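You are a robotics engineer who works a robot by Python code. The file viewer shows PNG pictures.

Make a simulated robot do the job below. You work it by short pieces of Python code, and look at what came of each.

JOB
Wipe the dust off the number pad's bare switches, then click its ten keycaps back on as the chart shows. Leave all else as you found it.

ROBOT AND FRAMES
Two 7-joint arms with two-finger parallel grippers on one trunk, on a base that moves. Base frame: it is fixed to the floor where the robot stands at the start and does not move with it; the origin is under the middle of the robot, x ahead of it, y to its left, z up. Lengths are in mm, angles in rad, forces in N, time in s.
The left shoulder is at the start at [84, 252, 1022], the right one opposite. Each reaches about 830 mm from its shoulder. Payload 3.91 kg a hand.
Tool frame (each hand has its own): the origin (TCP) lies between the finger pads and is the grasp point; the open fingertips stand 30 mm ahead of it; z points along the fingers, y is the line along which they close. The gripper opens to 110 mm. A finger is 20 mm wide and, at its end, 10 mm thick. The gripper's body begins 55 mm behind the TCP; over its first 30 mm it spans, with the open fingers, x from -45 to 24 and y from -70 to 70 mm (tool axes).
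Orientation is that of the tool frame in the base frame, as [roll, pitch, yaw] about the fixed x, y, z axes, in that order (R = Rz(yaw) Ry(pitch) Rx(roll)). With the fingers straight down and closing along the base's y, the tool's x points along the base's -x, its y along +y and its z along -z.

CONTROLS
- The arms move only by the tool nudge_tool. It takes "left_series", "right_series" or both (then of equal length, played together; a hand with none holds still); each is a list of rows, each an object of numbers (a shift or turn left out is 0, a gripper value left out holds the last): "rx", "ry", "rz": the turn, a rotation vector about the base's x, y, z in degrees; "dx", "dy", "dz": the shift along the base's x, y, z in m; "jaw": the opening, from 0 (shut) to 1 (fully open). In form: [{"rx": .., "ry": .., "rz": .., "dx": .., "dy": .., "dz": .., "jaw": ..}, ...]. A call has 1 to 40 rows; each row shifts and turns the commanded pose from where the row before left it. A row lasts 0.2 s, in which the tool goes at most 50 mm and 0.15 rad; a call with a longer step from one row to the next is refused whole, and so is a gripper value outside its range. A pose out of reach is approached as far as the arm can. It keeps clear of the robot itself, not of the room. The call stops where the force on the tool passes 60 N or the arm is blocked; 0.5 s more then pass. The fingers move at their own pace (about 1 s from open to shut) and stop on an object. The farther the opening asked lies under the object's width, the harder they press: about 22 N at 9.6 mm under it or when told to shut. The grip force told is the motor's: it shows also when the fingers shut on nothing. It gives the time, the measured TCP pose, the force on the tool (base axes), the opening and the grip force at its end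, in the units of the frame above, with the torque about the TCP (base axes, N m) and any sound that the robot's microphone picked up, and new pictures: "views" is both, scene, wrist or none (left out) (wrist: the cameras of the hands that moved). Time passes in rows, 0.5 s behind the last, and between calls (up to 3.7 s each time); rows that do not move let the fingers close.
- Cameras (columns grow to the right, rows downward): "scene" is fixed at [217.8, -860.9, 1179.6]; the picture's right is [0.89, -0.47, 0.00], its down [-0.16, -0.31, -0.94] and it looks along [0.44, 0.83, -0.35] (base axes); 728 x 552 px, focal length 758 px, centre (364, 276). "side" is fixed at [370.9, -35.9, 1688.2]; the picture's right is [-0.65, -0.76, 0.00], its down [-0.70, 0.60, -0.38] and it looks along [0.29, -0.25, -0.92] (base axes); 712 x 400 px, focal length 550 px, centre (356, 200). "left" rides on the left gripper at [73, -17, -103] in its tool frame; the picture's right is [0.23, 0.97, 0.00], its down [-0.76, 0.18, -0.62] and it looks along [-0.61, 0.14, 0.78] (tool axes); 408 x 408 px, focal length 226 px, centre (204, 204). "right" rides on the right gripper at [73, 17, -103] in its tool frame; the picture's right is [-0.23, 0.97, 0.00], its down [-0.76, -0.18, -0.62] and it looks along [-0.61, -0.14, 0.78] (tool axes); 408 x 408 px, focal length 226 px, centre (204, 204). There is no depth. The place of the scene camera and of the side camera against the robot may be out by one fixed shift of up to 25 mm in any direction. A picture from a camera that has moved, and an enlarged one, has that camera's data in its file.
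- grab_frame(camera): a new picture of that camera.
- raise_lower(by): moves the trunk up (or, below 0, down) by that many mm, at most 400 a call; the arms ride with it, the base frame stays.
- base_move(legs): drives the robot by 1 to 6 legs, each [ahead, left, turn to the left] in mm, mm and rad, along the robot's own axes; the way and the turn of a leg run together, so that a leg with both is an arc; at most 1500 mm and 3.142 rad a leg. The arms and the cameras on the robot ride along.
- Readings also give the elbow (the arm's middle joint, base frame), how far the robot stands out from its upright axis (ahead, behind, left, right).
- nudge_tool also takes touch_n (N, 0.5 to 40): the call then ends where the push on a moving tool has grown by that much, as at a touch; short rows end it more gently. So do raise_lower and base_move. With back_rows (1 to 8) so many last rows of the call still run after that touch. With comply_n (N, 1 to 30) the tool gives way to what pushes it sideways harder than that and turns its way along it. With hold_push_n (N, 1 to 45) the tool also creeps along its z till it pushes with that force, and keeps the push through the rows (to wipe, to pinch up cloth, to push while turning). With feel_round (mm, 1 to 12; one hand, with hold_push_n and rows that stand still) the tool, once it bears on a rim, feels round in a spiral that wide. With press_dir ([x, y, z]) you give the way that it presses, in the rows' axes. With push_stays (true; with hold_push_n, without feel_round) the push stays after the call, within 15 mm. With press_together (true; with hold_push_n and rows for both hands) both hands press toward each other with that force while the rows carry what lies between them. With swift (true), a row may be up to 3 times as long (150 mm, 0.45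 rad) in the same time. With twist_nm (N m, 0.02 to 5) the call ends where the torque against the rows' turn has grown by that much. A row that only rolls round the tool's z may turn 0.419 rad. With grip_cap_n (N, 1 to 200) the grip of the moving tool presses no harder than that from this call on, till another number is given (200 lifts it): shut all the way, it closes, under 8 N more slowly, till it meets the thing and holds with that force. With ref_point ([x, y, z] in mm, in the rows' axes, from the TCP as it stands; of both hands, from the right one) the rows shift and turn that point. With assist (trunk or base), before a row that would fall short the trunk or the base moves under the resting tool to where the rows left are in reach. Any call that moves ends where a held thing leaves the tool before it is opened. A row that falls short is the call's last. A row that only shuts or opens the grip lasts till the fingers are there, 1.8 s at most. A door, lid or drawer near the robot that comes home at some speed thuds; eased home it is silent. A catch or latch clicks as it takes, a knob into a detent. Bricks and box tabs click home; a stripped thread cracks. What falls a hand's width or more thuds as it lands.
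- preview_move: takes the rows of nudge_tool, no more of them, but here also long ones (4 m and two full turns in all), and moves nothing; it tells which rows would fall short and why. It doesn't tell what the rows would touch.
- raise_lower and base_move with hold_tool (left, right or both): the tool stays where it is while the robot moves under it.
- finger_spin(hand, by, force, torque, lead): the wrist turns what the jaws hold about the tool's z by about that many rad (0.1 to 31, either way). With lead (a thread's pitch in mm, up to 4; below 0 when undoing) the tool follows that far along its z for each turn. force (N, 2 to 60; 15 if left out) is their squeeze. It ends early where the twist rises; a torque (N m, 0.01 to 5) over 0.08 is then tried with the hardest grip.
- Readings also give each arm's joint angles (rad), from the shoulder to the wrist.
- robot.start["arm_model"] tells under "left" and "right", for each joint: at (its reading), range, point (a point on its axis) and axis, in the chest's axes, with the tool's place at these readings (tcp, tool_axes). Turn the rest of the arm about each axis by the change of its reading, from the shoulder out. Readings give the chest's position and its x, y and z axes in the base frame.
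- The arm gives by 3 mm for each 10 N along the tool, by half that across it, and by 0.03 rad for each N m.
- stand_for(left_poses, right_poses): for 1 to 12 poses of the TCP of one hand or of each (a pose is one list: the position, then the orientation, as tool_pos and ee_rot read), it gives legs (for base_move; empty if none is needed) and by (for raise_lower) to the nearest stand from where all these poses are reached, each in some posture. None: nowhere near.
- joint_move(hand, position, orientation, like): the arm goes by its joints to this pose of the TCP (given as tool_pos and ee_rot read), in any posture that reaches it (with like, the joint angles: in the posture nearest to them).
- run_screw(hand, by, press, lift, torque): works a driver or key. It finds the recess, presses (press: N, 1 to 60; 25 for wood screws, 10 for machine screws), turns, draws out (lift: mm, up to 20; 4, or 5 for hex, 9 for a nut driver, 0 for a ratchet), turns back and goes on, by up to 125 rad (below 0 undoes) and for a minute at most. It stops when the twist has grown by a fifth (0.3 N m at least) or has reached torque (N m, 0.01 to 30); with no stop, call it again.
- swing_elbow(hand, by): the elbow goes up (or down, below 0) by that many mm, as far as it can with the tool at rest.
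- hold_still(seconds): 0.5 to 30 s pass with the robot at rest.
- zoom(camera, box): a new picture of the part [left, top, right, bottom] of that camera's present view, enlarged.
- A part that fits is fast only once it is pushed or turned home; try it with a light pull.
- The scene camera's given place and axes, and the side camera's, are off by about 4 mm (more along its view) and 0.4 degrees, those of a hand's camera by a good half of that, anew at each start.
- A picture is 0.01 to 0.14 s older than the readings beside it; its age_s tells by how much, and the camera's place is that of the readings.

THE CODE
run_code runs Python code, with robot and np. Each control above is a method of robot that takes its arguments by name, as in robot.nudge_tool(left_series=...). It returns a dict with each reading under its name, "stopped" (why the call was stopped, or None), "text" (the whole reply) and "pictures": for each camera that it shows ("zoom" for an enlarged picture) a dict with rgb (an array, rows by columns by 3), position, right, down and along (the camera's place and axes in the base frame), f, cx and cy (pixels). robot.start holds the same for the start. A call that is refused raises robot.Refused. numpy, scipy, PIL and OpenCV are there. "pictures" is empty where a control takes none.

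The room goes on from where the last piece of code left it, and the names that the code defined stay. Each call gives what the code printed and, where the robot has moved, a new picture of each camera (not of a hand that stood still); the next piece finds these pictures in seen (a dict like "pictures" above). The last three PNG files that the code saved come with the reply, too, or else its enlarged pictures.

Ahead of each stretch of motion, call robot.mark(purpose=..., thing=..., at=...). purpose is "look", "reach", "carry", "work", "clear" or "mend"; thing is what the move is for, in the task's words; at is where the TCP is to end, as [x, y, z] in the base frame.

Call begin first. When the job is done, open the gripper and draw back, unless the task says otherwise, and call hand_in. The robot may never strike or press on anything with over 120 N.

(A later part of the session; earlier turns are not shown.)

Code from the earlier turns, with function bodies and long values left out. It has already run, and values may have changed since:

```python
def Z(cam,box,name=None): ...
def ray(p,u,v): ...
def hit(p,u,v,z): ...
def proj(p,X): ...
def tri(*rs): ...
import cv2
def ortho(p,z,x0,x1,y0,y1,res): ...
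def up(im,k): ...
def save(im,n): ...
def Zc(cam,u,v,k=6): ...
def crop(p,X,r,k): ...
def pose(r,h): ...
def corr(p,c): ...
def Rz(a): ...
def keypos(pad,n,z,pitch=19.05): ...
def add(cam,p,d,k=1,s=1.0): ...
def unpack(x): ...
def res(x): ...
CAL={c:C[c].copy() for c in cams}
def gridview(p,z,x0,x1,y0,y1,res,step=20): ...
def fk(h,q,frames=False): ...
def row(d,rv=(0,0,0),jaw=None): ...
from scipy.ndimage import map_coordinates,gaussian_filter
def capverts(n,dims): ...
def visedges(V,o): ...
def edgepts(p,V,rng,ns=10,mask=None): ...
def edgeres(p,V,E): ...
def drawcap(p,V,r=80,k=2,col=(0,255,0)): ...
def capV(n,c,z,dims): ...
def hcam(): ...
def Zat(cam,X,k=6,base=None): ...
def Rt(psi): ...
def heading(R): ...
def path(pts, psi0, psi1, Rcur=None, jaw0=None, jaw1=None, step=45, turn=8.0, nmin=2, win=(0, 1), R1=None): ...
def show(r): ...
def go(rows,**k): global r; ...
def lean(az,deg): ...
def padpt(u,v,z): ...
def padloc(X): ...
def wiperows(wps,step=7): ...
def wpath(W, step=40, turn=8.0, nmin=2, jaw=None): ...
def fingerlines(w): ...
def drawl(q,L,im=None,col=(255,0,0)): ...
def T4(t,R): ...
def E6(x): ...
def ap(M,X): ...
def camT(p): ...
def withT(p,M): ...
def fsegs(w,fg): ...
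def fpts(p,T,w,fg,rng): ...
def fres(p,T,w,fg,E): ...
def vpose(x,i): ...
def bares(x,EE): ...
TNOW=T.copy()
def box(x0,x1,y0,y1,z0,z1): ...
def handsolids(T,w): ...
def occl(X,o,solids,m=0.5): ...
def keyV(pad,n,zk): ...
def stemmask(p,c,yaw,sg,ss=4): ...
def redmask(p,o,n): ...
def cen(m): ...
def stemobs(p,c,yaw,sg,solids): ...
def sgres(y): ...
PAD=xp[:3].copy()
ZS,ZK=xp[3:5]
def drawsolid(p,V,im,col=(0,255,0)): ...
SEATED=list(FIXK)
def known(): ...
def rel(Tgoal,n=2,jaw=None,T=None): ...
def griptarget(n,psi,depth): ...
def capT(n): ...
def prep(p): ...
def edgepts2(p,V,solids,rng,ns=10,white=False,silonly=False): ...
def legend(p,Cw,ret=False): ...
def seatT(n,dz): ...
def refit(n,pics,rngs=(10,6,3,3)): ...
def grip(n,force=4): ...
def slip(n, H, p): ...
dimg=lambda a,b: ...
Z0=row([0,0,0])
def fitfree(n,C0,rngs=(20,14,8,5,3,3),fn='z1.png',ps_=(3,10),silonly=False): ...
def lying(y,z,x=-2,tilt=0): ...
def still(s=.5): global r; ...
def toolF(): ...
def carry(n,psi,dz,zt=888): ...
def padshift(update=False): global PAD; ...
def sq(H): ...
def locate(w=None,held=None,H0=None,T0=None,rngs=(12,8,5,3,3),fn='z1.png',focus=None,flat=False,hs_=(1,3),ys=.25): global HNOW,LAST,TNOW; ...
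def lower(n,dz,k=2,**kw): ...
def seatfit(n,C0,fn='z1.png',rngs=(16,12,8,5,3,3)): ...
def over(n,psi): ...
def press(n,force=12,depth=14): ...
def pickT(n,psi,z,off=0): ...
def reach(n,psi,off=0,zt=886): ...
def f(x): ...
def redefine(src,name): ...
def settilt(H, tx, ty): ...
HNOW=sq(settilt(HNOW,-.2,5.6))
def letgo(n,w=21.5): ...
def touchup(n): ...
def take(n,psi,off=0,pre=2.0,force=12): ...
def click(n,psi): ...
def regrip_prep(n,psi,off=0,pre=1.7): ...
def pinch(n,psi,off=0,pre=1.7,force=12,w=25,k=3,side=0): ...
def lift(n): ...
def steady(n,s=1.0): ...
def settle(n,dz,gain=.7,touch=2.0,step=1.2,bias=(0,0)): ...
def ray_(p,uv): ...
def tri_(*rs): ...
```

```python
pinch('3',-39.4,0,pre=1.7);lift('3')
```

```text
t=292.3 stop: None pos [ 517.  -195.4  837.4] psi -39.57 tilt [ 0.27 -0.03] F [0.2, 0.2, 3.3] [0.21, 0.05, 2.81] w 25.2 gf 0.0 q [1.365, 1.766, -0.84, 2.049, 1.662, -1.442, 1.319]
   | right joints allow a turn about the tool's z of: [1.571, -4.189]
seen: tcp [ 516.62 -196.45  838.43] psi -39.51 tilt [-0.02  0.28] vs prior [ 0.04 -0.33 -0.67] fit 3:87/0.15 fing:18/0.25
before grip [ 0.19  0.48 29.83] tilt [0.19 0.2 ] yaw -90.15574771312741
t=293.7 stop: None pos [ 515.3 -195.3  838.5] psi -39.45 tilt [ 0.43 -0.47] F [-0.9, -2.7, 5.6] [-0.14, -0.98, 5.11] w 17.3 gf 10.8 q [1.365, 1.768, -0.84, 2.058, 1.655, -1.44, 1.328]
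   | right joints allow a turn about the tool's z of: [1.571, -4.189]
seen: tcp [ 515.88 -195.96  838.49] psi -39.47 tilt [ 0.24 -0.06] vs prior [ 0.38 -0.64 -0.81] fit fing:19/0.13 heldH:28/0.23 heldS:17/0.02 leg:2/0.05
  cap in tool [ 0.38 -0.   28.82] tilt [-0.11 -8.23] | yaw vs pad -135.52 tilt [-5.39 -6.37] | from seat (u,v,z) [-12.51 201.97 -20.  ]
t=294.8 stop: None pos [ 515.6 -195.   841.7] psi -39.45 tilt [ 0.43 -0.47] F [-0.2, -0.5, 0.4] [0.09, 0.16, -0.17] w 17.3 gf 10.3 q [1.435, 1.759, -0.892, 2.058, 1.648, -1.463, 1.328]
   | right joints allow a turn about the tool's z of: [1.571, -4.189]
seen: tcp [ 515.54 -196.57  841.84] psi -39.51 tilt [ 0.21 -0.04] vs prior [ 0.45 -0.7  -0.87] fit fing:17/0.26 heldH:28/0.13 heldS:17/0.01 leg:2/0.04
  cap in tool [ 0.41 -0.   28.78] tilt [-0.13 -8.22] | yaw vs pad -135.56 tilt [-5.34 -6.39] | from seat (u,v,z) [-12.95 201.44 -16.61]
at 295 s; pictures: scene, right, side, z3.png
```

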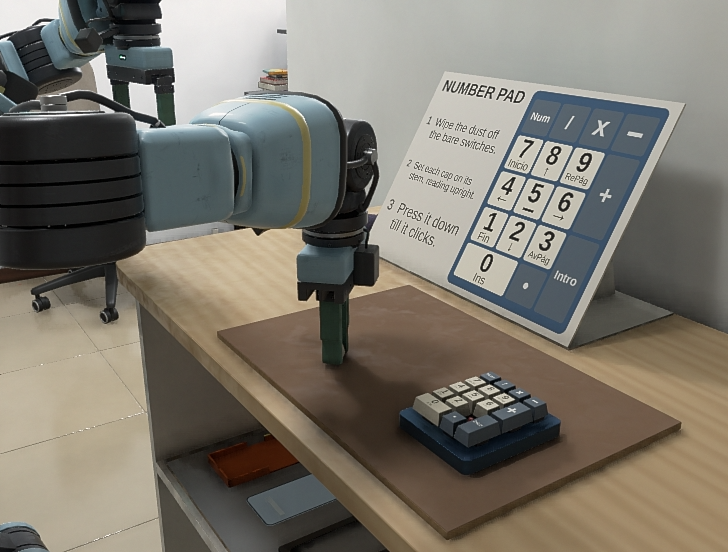

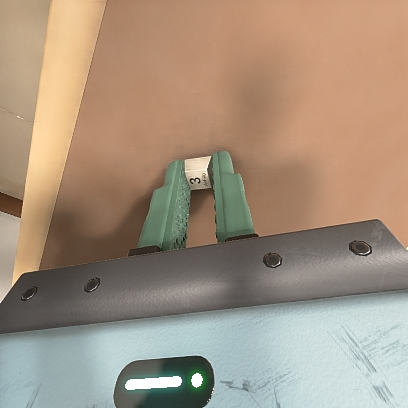

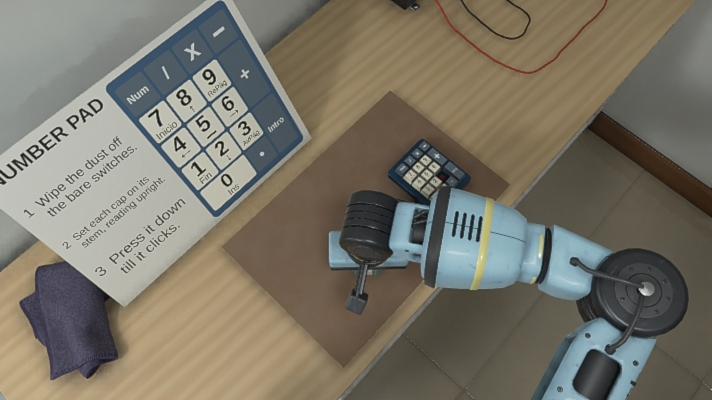

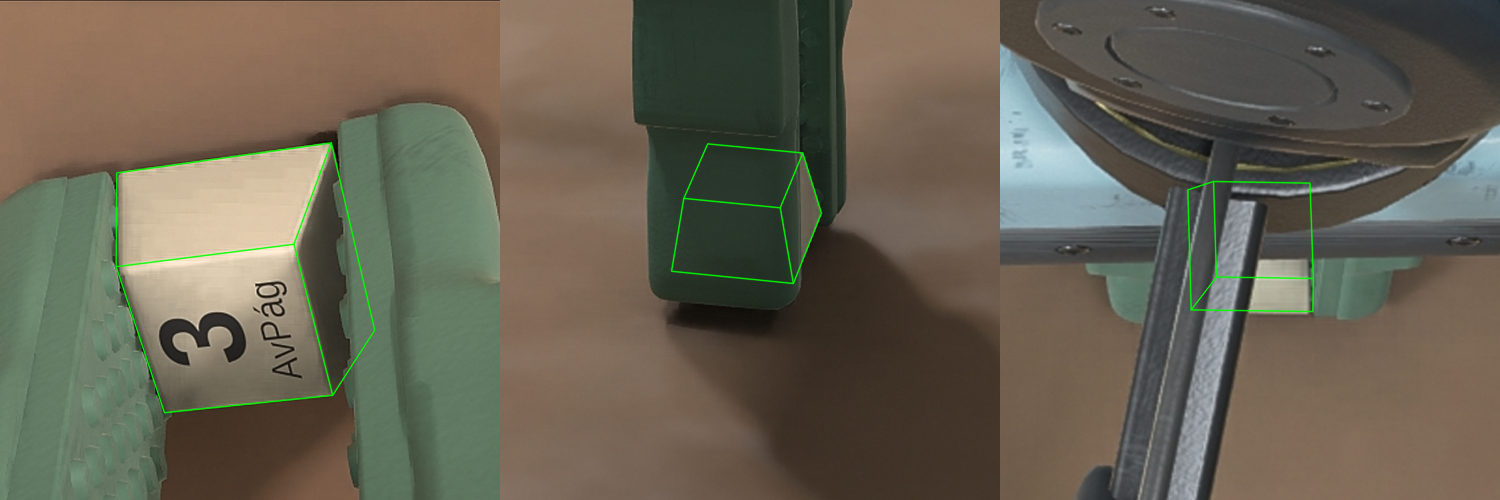

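```python
carry('3',96,22,zt=890)
```

```text
20 every row is in reach
t=299.7 stop: None pos [ 547.1 -393.   879.6] psi 96.23 tilt [8.23 1.18] F [0.3, -0.7, 0.8] [-0.1, -0.13, 0.12] w 17.3 gf 11.0 q [1.562, 1.88, -1.04, 1.503, 1.777, -1.379, -1.719]
   | right joints allow a turn about the tool's z of: [4.712, -1.222]
seen: tcp [ 545.75 -394.15  880.23] psi 96.24 tilt [8.15 1.33] vs prior [-0.63 -0.43  0.15] fit .:54/0.38 I:74/0.28 6:29/0.45 1:21/0.62 +:77/0.45 9:50/0.29 4:36/0.31 fing:22/0.49 heldH:44/0.50 heldS:31/0.25 leg:2/0.79
  cap in tool [ 0.4   0.04 28.86] tilt [-0.2  -6.94] | yaw vs pad 0.07 tilt [-1.28 -0.38] | from seat (u,v,z) [ 0.43  1.34 21.99]
at 300 s; pictures: scene, right, side, z1.png
```

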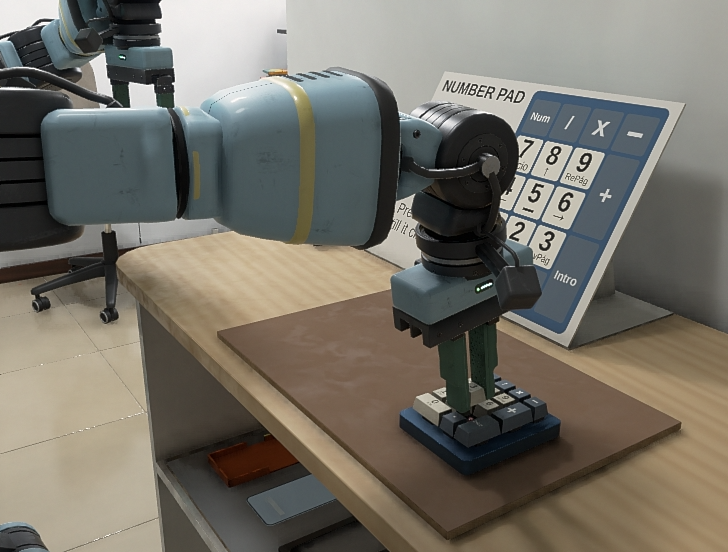

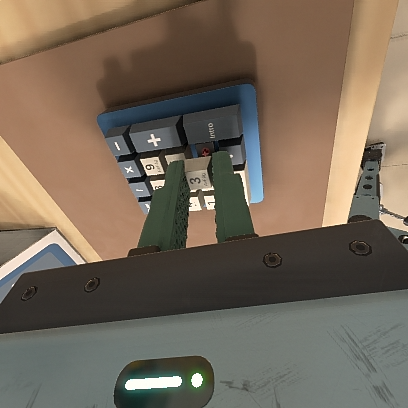

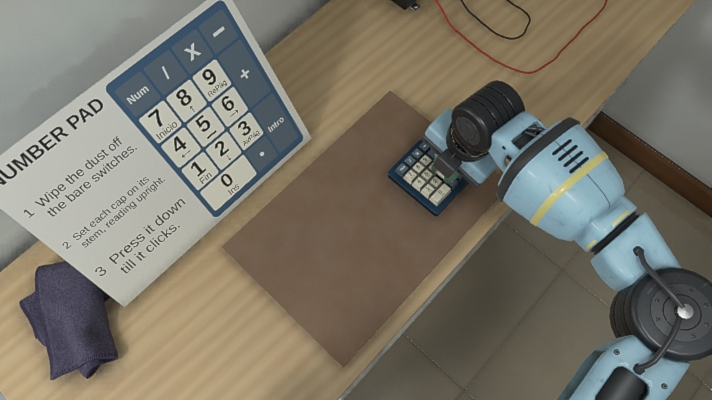

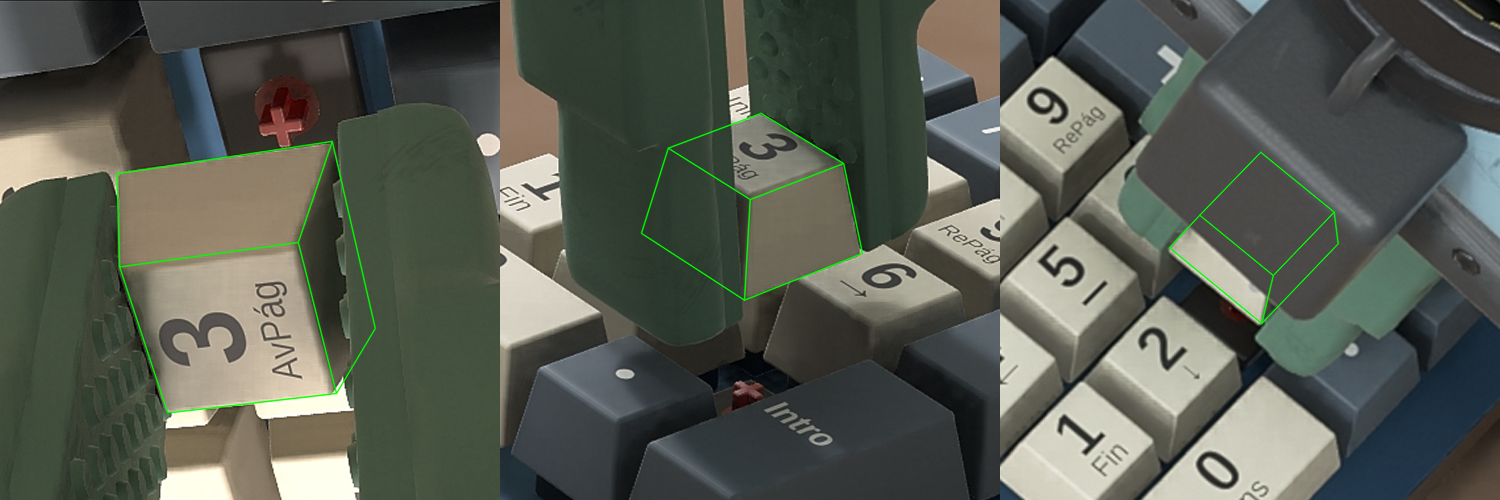

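```python
H3=sq(settilt(HNOW,-.15,-8.3));H3[:3,3]=[.3,0,28.95];HNOW=H3.copy()
settle('3',17.5,gain=.75,step=2.5,bias=(-.05,-.2))
locate(held='3',H0=H3,hs_=(.03,.1),rngs=(8,5,3,3))
```

```text
t=300.9 stop: None pos [ 546.  -395.1  874.3] psi 96.23 tilt [8.23 1.18] F [-0.4, 0.1, -0.5] [0.11, -0.03, -0.17] w 17.3 gf 11.2 q [1.56, 1.878, -1.052, 1.499, 1.778, -1.367, -1.724]
   | right joints allow a turn about the tool's z of: [4.712, -1.222]
seen: tcp [ 545.77 -395.36  875.68] psi 96.23 tilt [8.17 1.32] vs prior [-0.38  0.71  0.18] fit .:48/0.32 I:77/0.43 +:77/0.44 1:20/0.47 9:50/0.16 4:37/0.46 X:52/0.29 fing:26/0.37 heldH:44/0.75 heldS:31/0.27 leg:2/0.84
  cap in tool [ 0.3   0.04 29.  ] tilt [-0.17 -6.83] | yaw vs pad 0.05 tilt [-1.41 -0.41] | from seat (u,v,z) [ 0.35  0.22 17.3 ]
seen: tcp [ 545.77 -395.38  875.67] psi 96.24 tilt [8.17 1.32] vs prior [-0.38  0.7   0.17] fit .:48/0.43 I:77/0.43 +:77/0.44 1:20/0.53 9:50/0.15 4:37/0.45 X:52/0.30 fing:26/0.38 heldH:28/0.48 heldS:15/0.25 leg:2/1.97
  cap in tool [ 0.3   0.07 28.97] tilt [-0.17 -8.08] | yaw vs pad 0.16 tilt [-0.17 -0.28] | from seat (u,v,z) [ 0.32  0.22 17.32]
at 301 s; pictures: scene, right, side, z1.png
```

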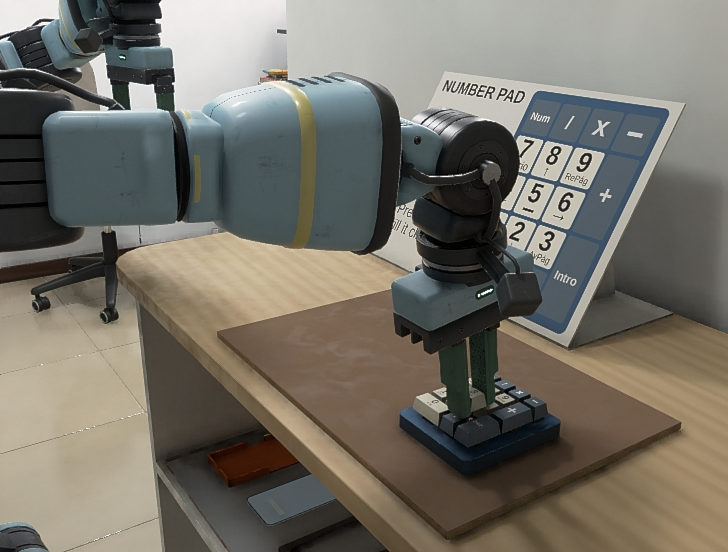

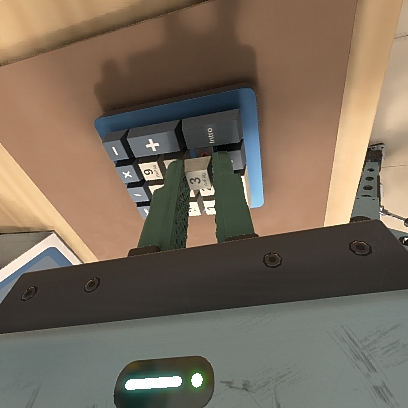

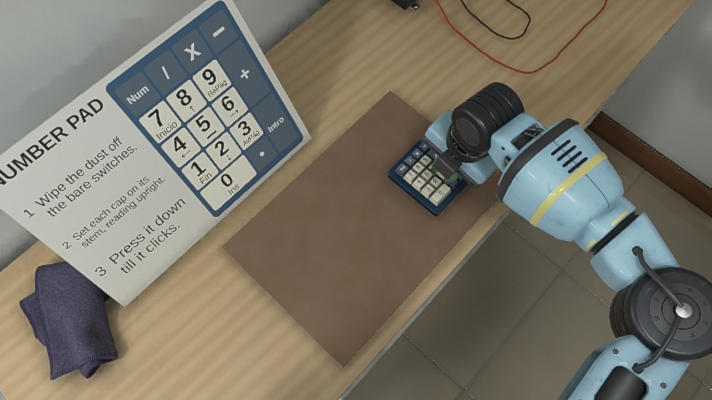

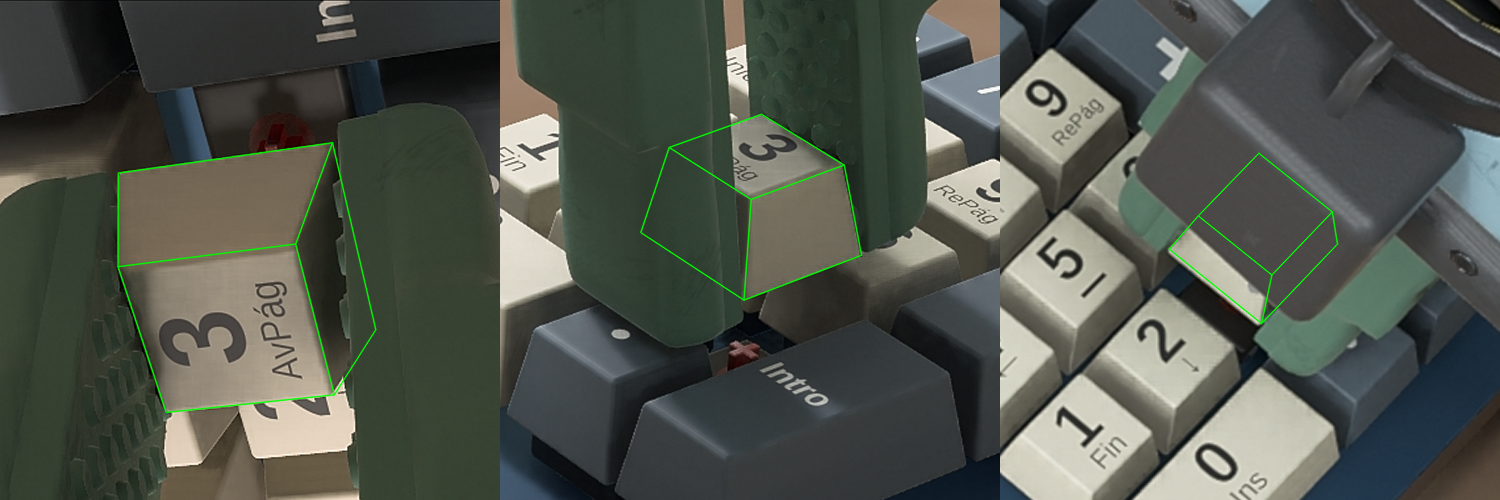

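```python
Cw=letgo('3',22)
```

```text
t=301.9 stop: None pos [ 546.  -395.2  874.4] psi 96.23 tilt [8.23 1.18] F [-0.1, -0.3, 0.2] [0.05, -0.03, -0.15] w 22.5 gf 0.0 q [1.56, 1.88, -1.052, 1.499, 1.778, -1.367, -1.724]
   | right joints allow a turn about the tool's z of: [4.712, -1.222]
seen: tcp [ 545.74 -395.45  875.85] psi 96.24 tilt [8.16 1.31] vs prior [-0.38  0.73  0.25] fit I:73/0.58 2:34/0.44 6:36/0.59 5:28/0.31 +:77/0.45 1:29/0.46 9:46/0.16 fing:37/0.37
  cap 3 fit 0.14 [43, 18, 0] [0] yaw vs pad -1.54 tilt [ 0.77 -1.12] from seat [-0.27 -0.26  1.49]
at 302 s; pictures: scene, right, side, z1.png
```

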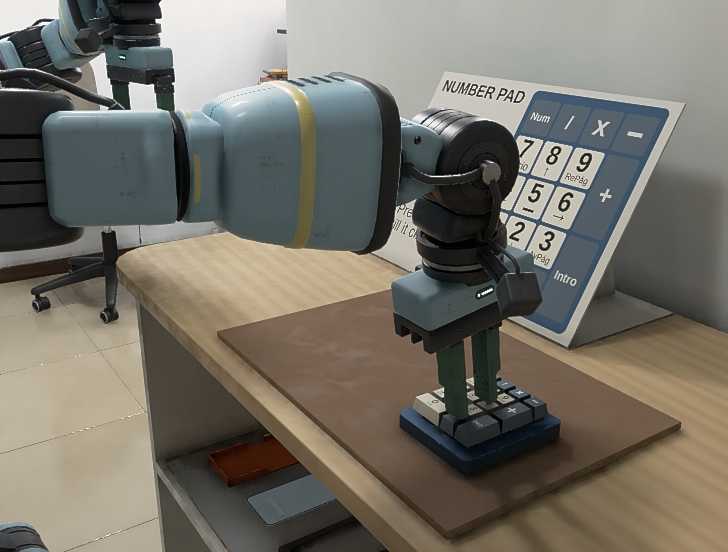

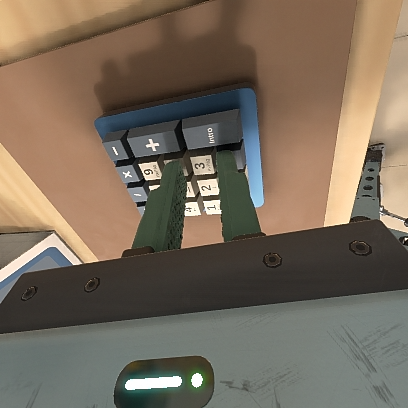

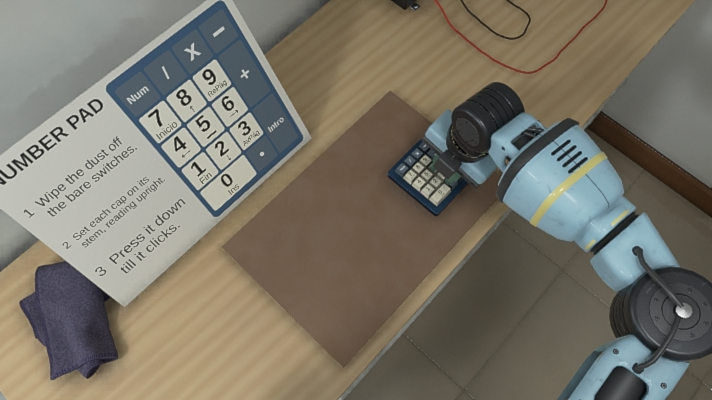

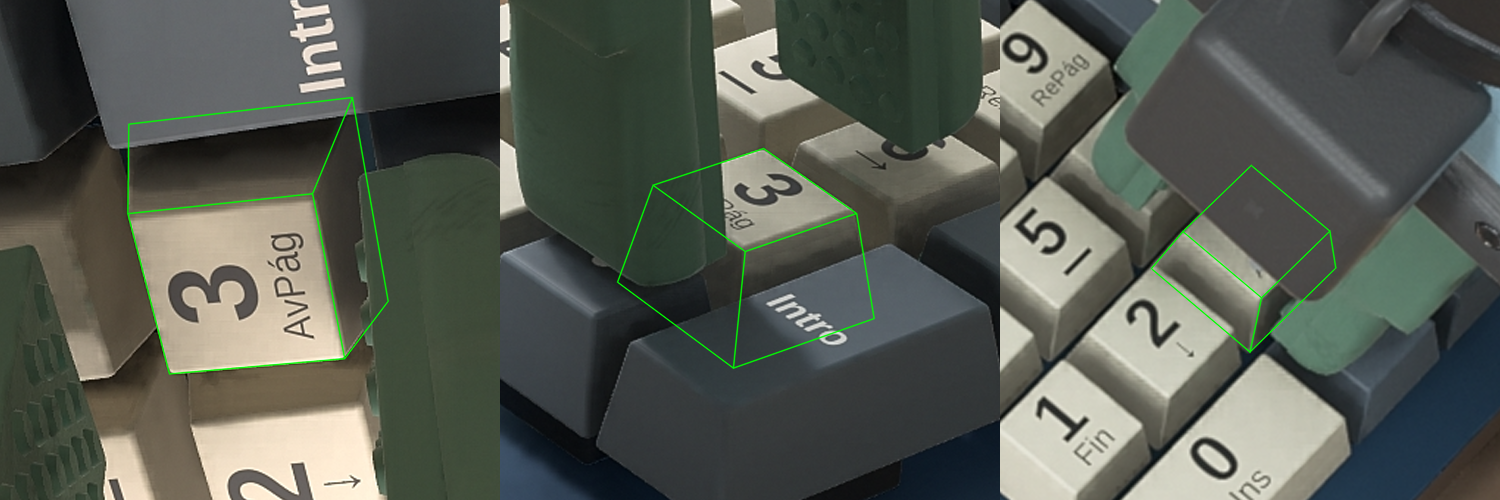

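```python
click('3',96)
```

```text
t=303.5 stop: None pos [ 550.4 -394.1  877.4] psi 95.83 tilt [0.03 0.  ] F [0.1, 0.3, 0.6] [-0.31, 0.0, 0.29] w 0.2 gf 16.4 q [1.508, 1.772, -0.923, 1.395, 1.695, -1.581, -1.71]
   | right joints allow a turn about the tool's z of: [4.712, -1.222]
t=305.6 stop: stopped in row 7 (right hand): the force on the tool changed by as much as was asked; the commanded pose now lies on the row's line, as far along as the tool got pos [ 549.8 -394.2  871.8] psi 95.95 tilt [ 0.15 -0.04] F [0.4, -0.4, 3.5] None w 0.2 gf 16.0 q [1.499, 1.777, -0.941, 1.4, 1.703, -1.552, -1.712]
   | right joints allow a turn about the tool's z of: [4.712, -1.222]
   | heard: snap
   | stopped in row 7 (right hand): the force on the tool changed by as much as was asked; the commanded pose now lies on the row's line, as far along as the tool got
seen: tcp [ 549.86 -395.17  872.07] psi 95.93 tilt [0.03 0.23] vs prior [ 0.52 -0.54 -0.77] fit .:47/0.45 6:30/0.38 I:64/0.45 0:37/0.31 +:87/0.45 9:59/0.45 8:35/0.30 fing:10/0.31
  cap 3 fit 0.14 [6, 3, 0] [] yaw vs pad 0.49 tilt [1.28 0.2 ] from seat [-0.32 -0.28  0.02]
SEATED ['N', '/', 'X', '-', '+', 'I', '.', '5', '6', '8', '0', '4', '2', '9', '7', '1', '3']
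at 306 s; pictures: scene, right, side, z1.png
```

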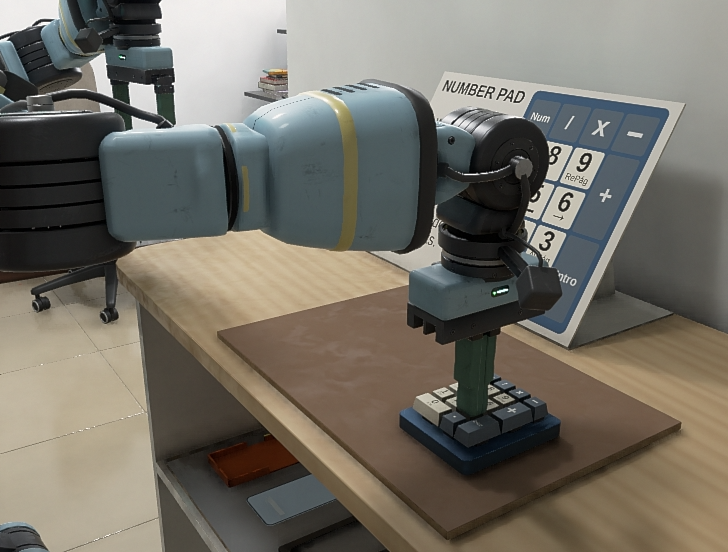

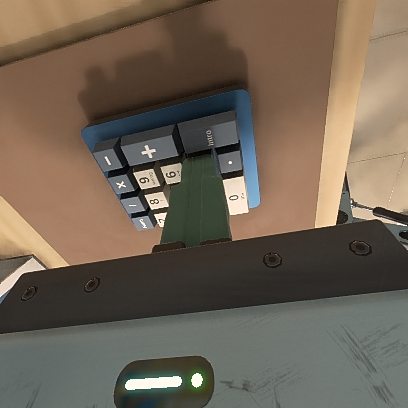

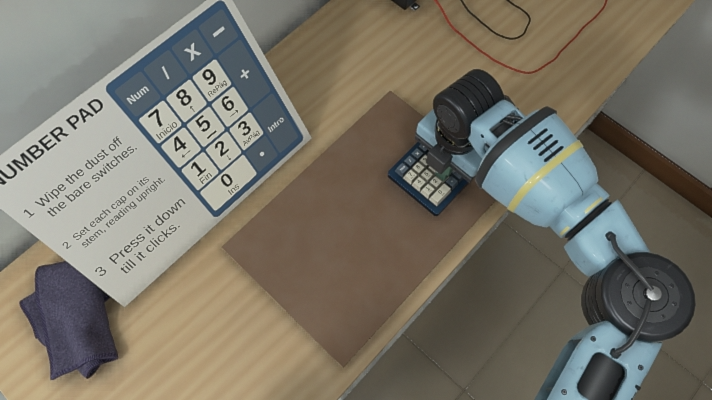

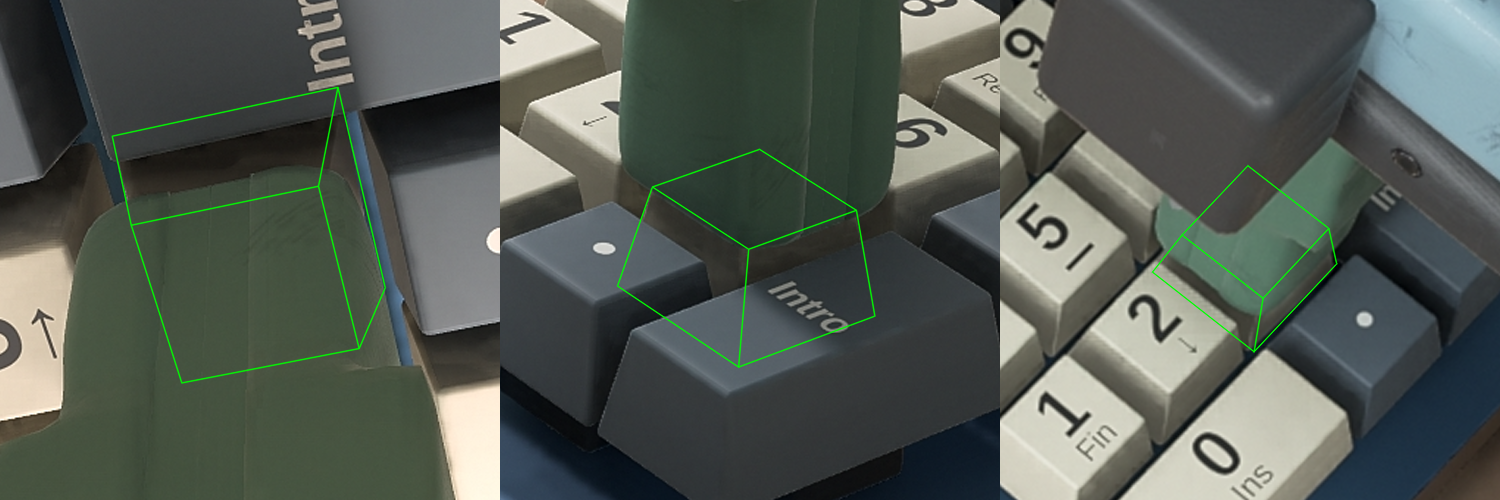

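```python
t=TNOW[:3,3];g=np.array([470,-400,995.])
rows=path([t,t+[-1,0,25],t+[-25,-2,80],g],96,96,TNOW[:3,:3],.2,110,step=40)
pv=robot.preview_move(right_series=rows)['text'];print(len(rows),pv);assert pv.startswith('every')
robot.mark(purpose='clear',thing='number pad',at=g.tolist());go(rows+[Z0]*3)
c5=keypos(PAD,'5',ZK)
ps=prep(corr(Zat('scene',c5,4.2),CAL['scene']));pd=prep(corr(Zat('side',c5,4.6),CAL['side']))
save(ps['rgb'],'z1.png');save(pd['rgb'],'z2.png')
# both views laid on the plane of the key tops: a proud or tilted cap would show double
gu=np.arange(55,-55,-.16);gv=np.arange(35,-55,-.16);U,V_=np.meshgrid(gu,gv,indexing='ij');S_=seatT('5',0)
X=c5+U[...,None]*S_[:3,0]+V_[...,None]*S_[:3,1];ims=[]
for p in(ps,pd):
    uv=proj(p,X);ims.append(np.stack([map_coordinates(p['rgb'][...,k],[uv[...,1]-.5,uv[...,0]-.5],order=1) for k in range(3)],-1))
save(np.hstack(ims+[(ims[0]//2+ims[1]//2)]),'z3.png')
for n in '7894561230NX.':
    q=padloc(keypos(PAD,n,ZK));i=int((55-q[0])/.16);j=int((35-q[1])/.16)
    a=ims[1][i-36:i+36,j-36:j+36].mean(2).astype(np.float32);b=ims[0][max(0,i-56):i+56,max(0,j-56):j+56].mean(2).astype(np.float32)
    m=cv2.matchTemplate(b,a,cv2.TM_CCOEFF_NORMED);k=np.unravel_index(m.argmax(),m.shape);print(n,(np.array(k)-20)*.16,round(float(m.max()),2))
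```

```text
6 every row is in reach
t=307.5 stop: None pos [ 469.9 -398.9  992.3] psi 95.95 tilt [ 0.15 -0.56] F [0.5, -0.7, -0.6] [-0.14, -0.38, -0.08] w 110.0 gf 0.0 q [1.548, 2.028, -0.787, 1.539, 1.822, -1.775, -1.735]
   | right joints allow a turn about the tool's z of: [5.236, -1.222]
7 [-0.8  -1.12] 0.94
8 [-0.8  -1.12] 0.97
9 [-0.8  -1.12] 0.97
4 [-0.64 -0.96] 0.98
5 [-0.64 -0.96] 0.97
6 [-0.8  -0.96] 0.98
1 [-0.64 -1.12] 0.96
2 [-0.8  -0.96] 0.98
3 [-0.8  -0.96] 0.96
0 [-0.8  -1.12] 0.97
N [-0.64 -0.96] 0.96
X [-0.64 -0.96] 0.98
. [-0.64 -0.96] 0.97
at 308 s; pictures: scene, right, side, z1.png, z2.png, z3.png
```

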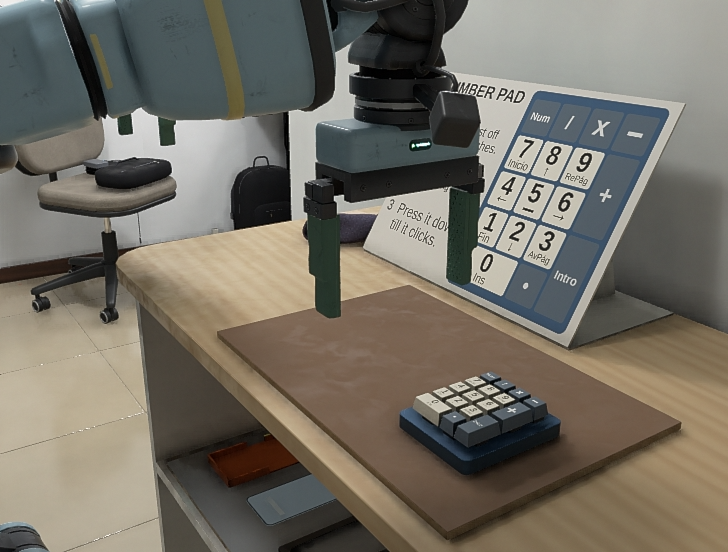

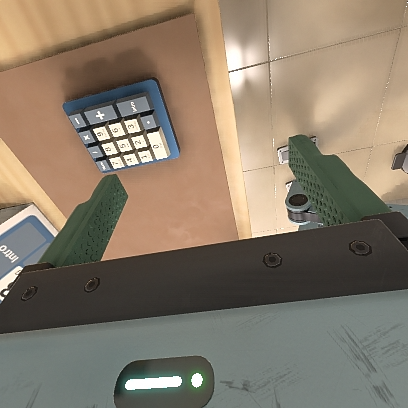

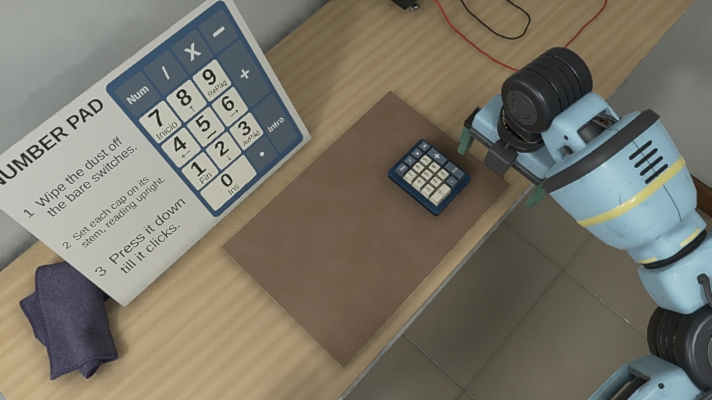

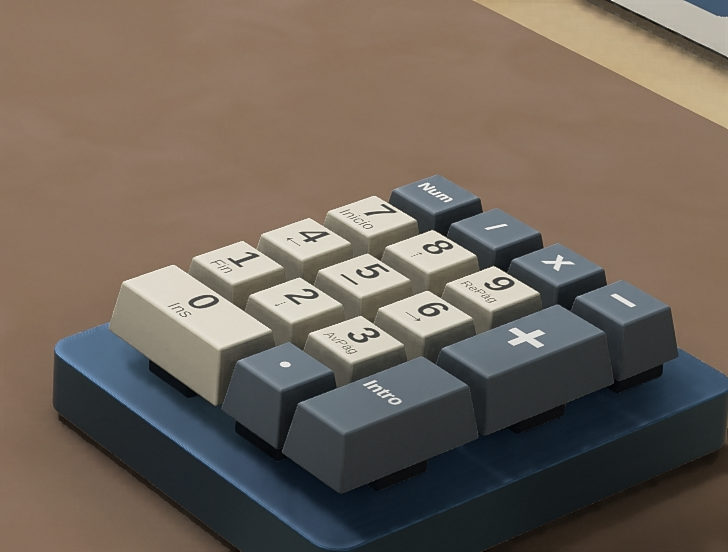

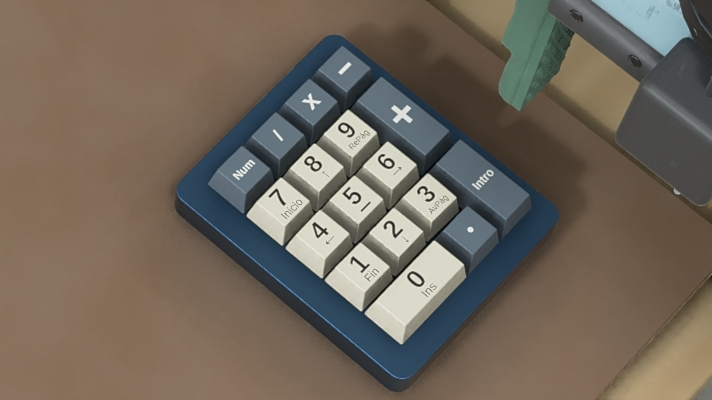

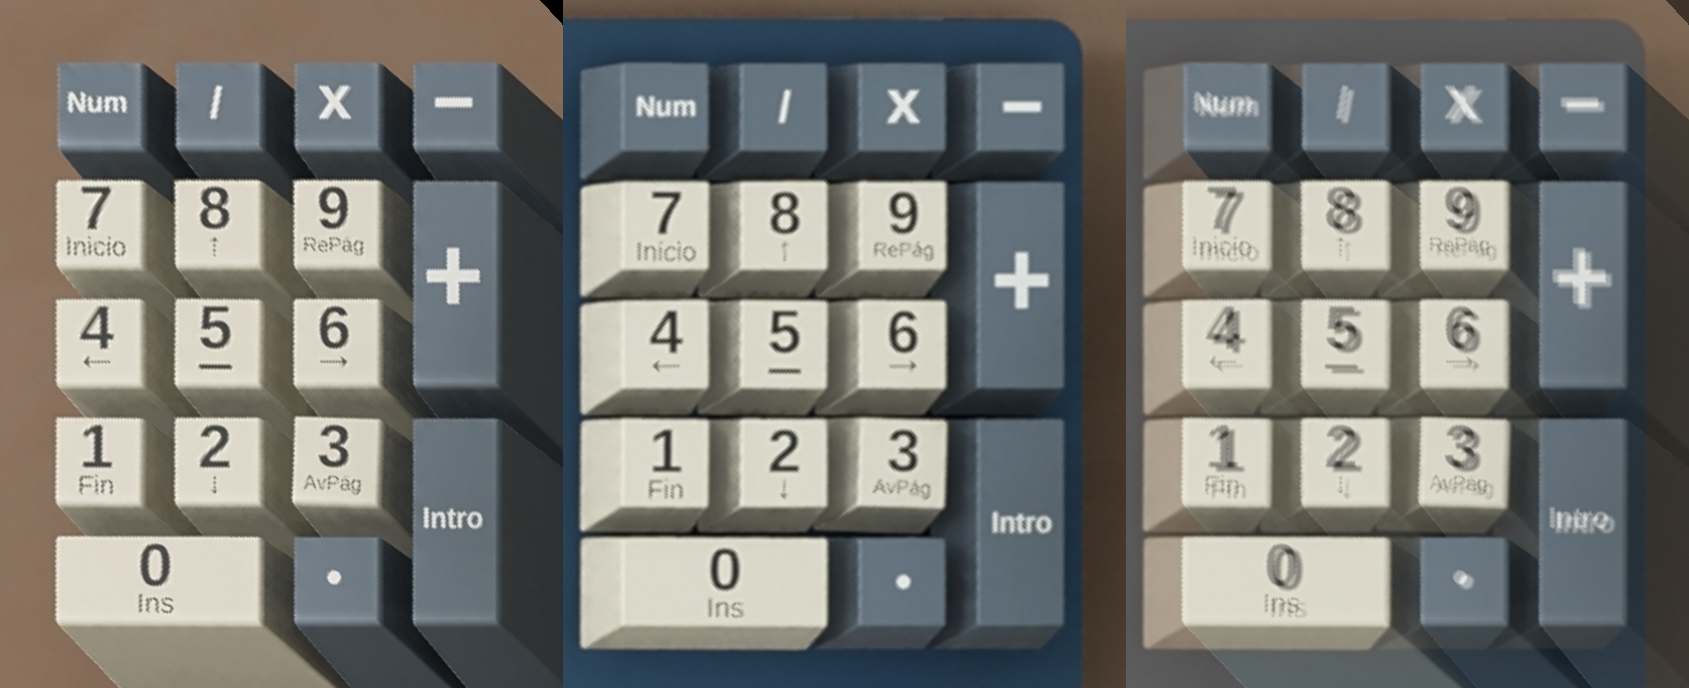

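```python
a=robot.start['pictures']['side']['rgb'];b=robot.grab_frame(camera='side')['pictures']['side']['rgb']
save(np.hstack([a,b]),'z1.png')
a=robot.start['pictures']['scene']['rgb'];b=robot.grab_frame(camera='scene')['pictures']['scene']['rgb']
save(np.hstack([a,b]),'z2.png')
```

```text
at 308 s; pictures: z1.png, z2.png
```

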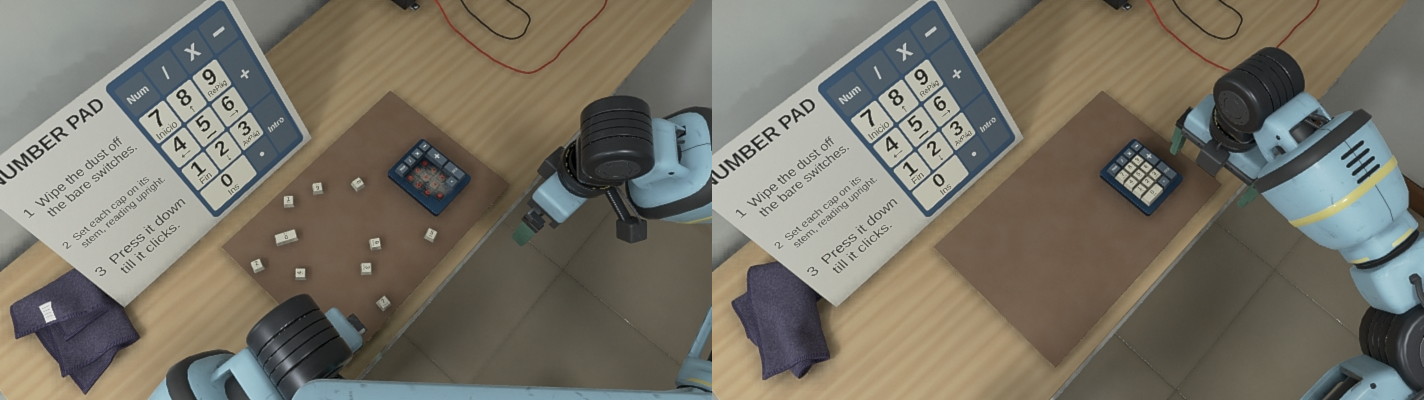

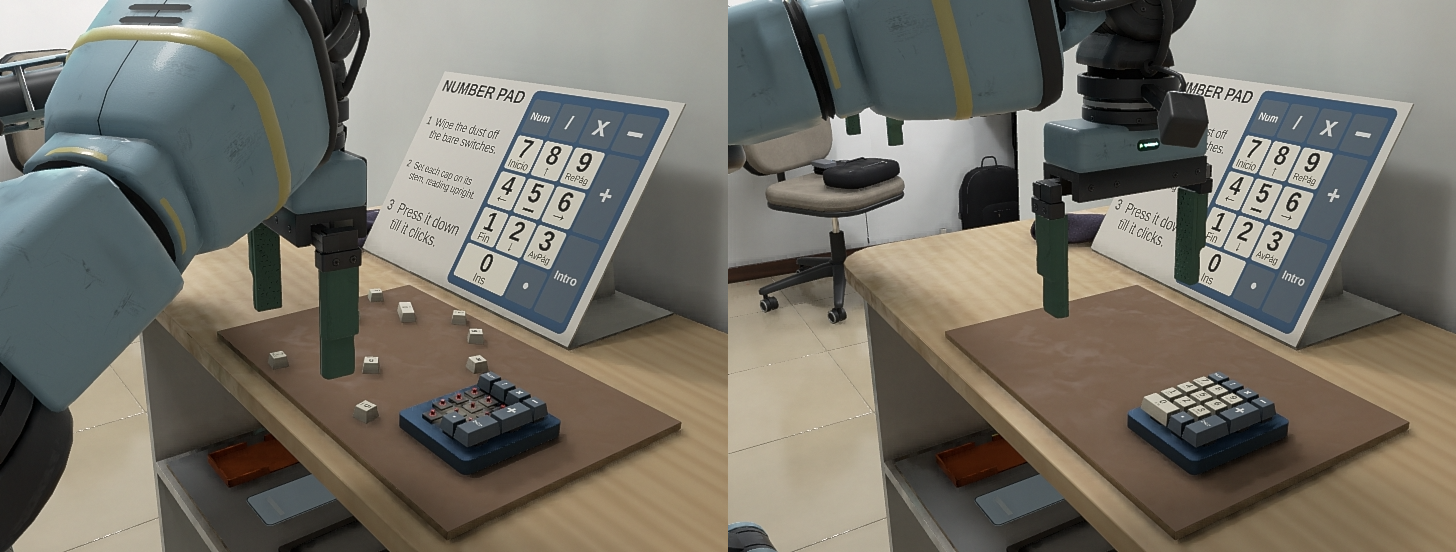

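Request:
hand_in()

```text
Handed in.
```

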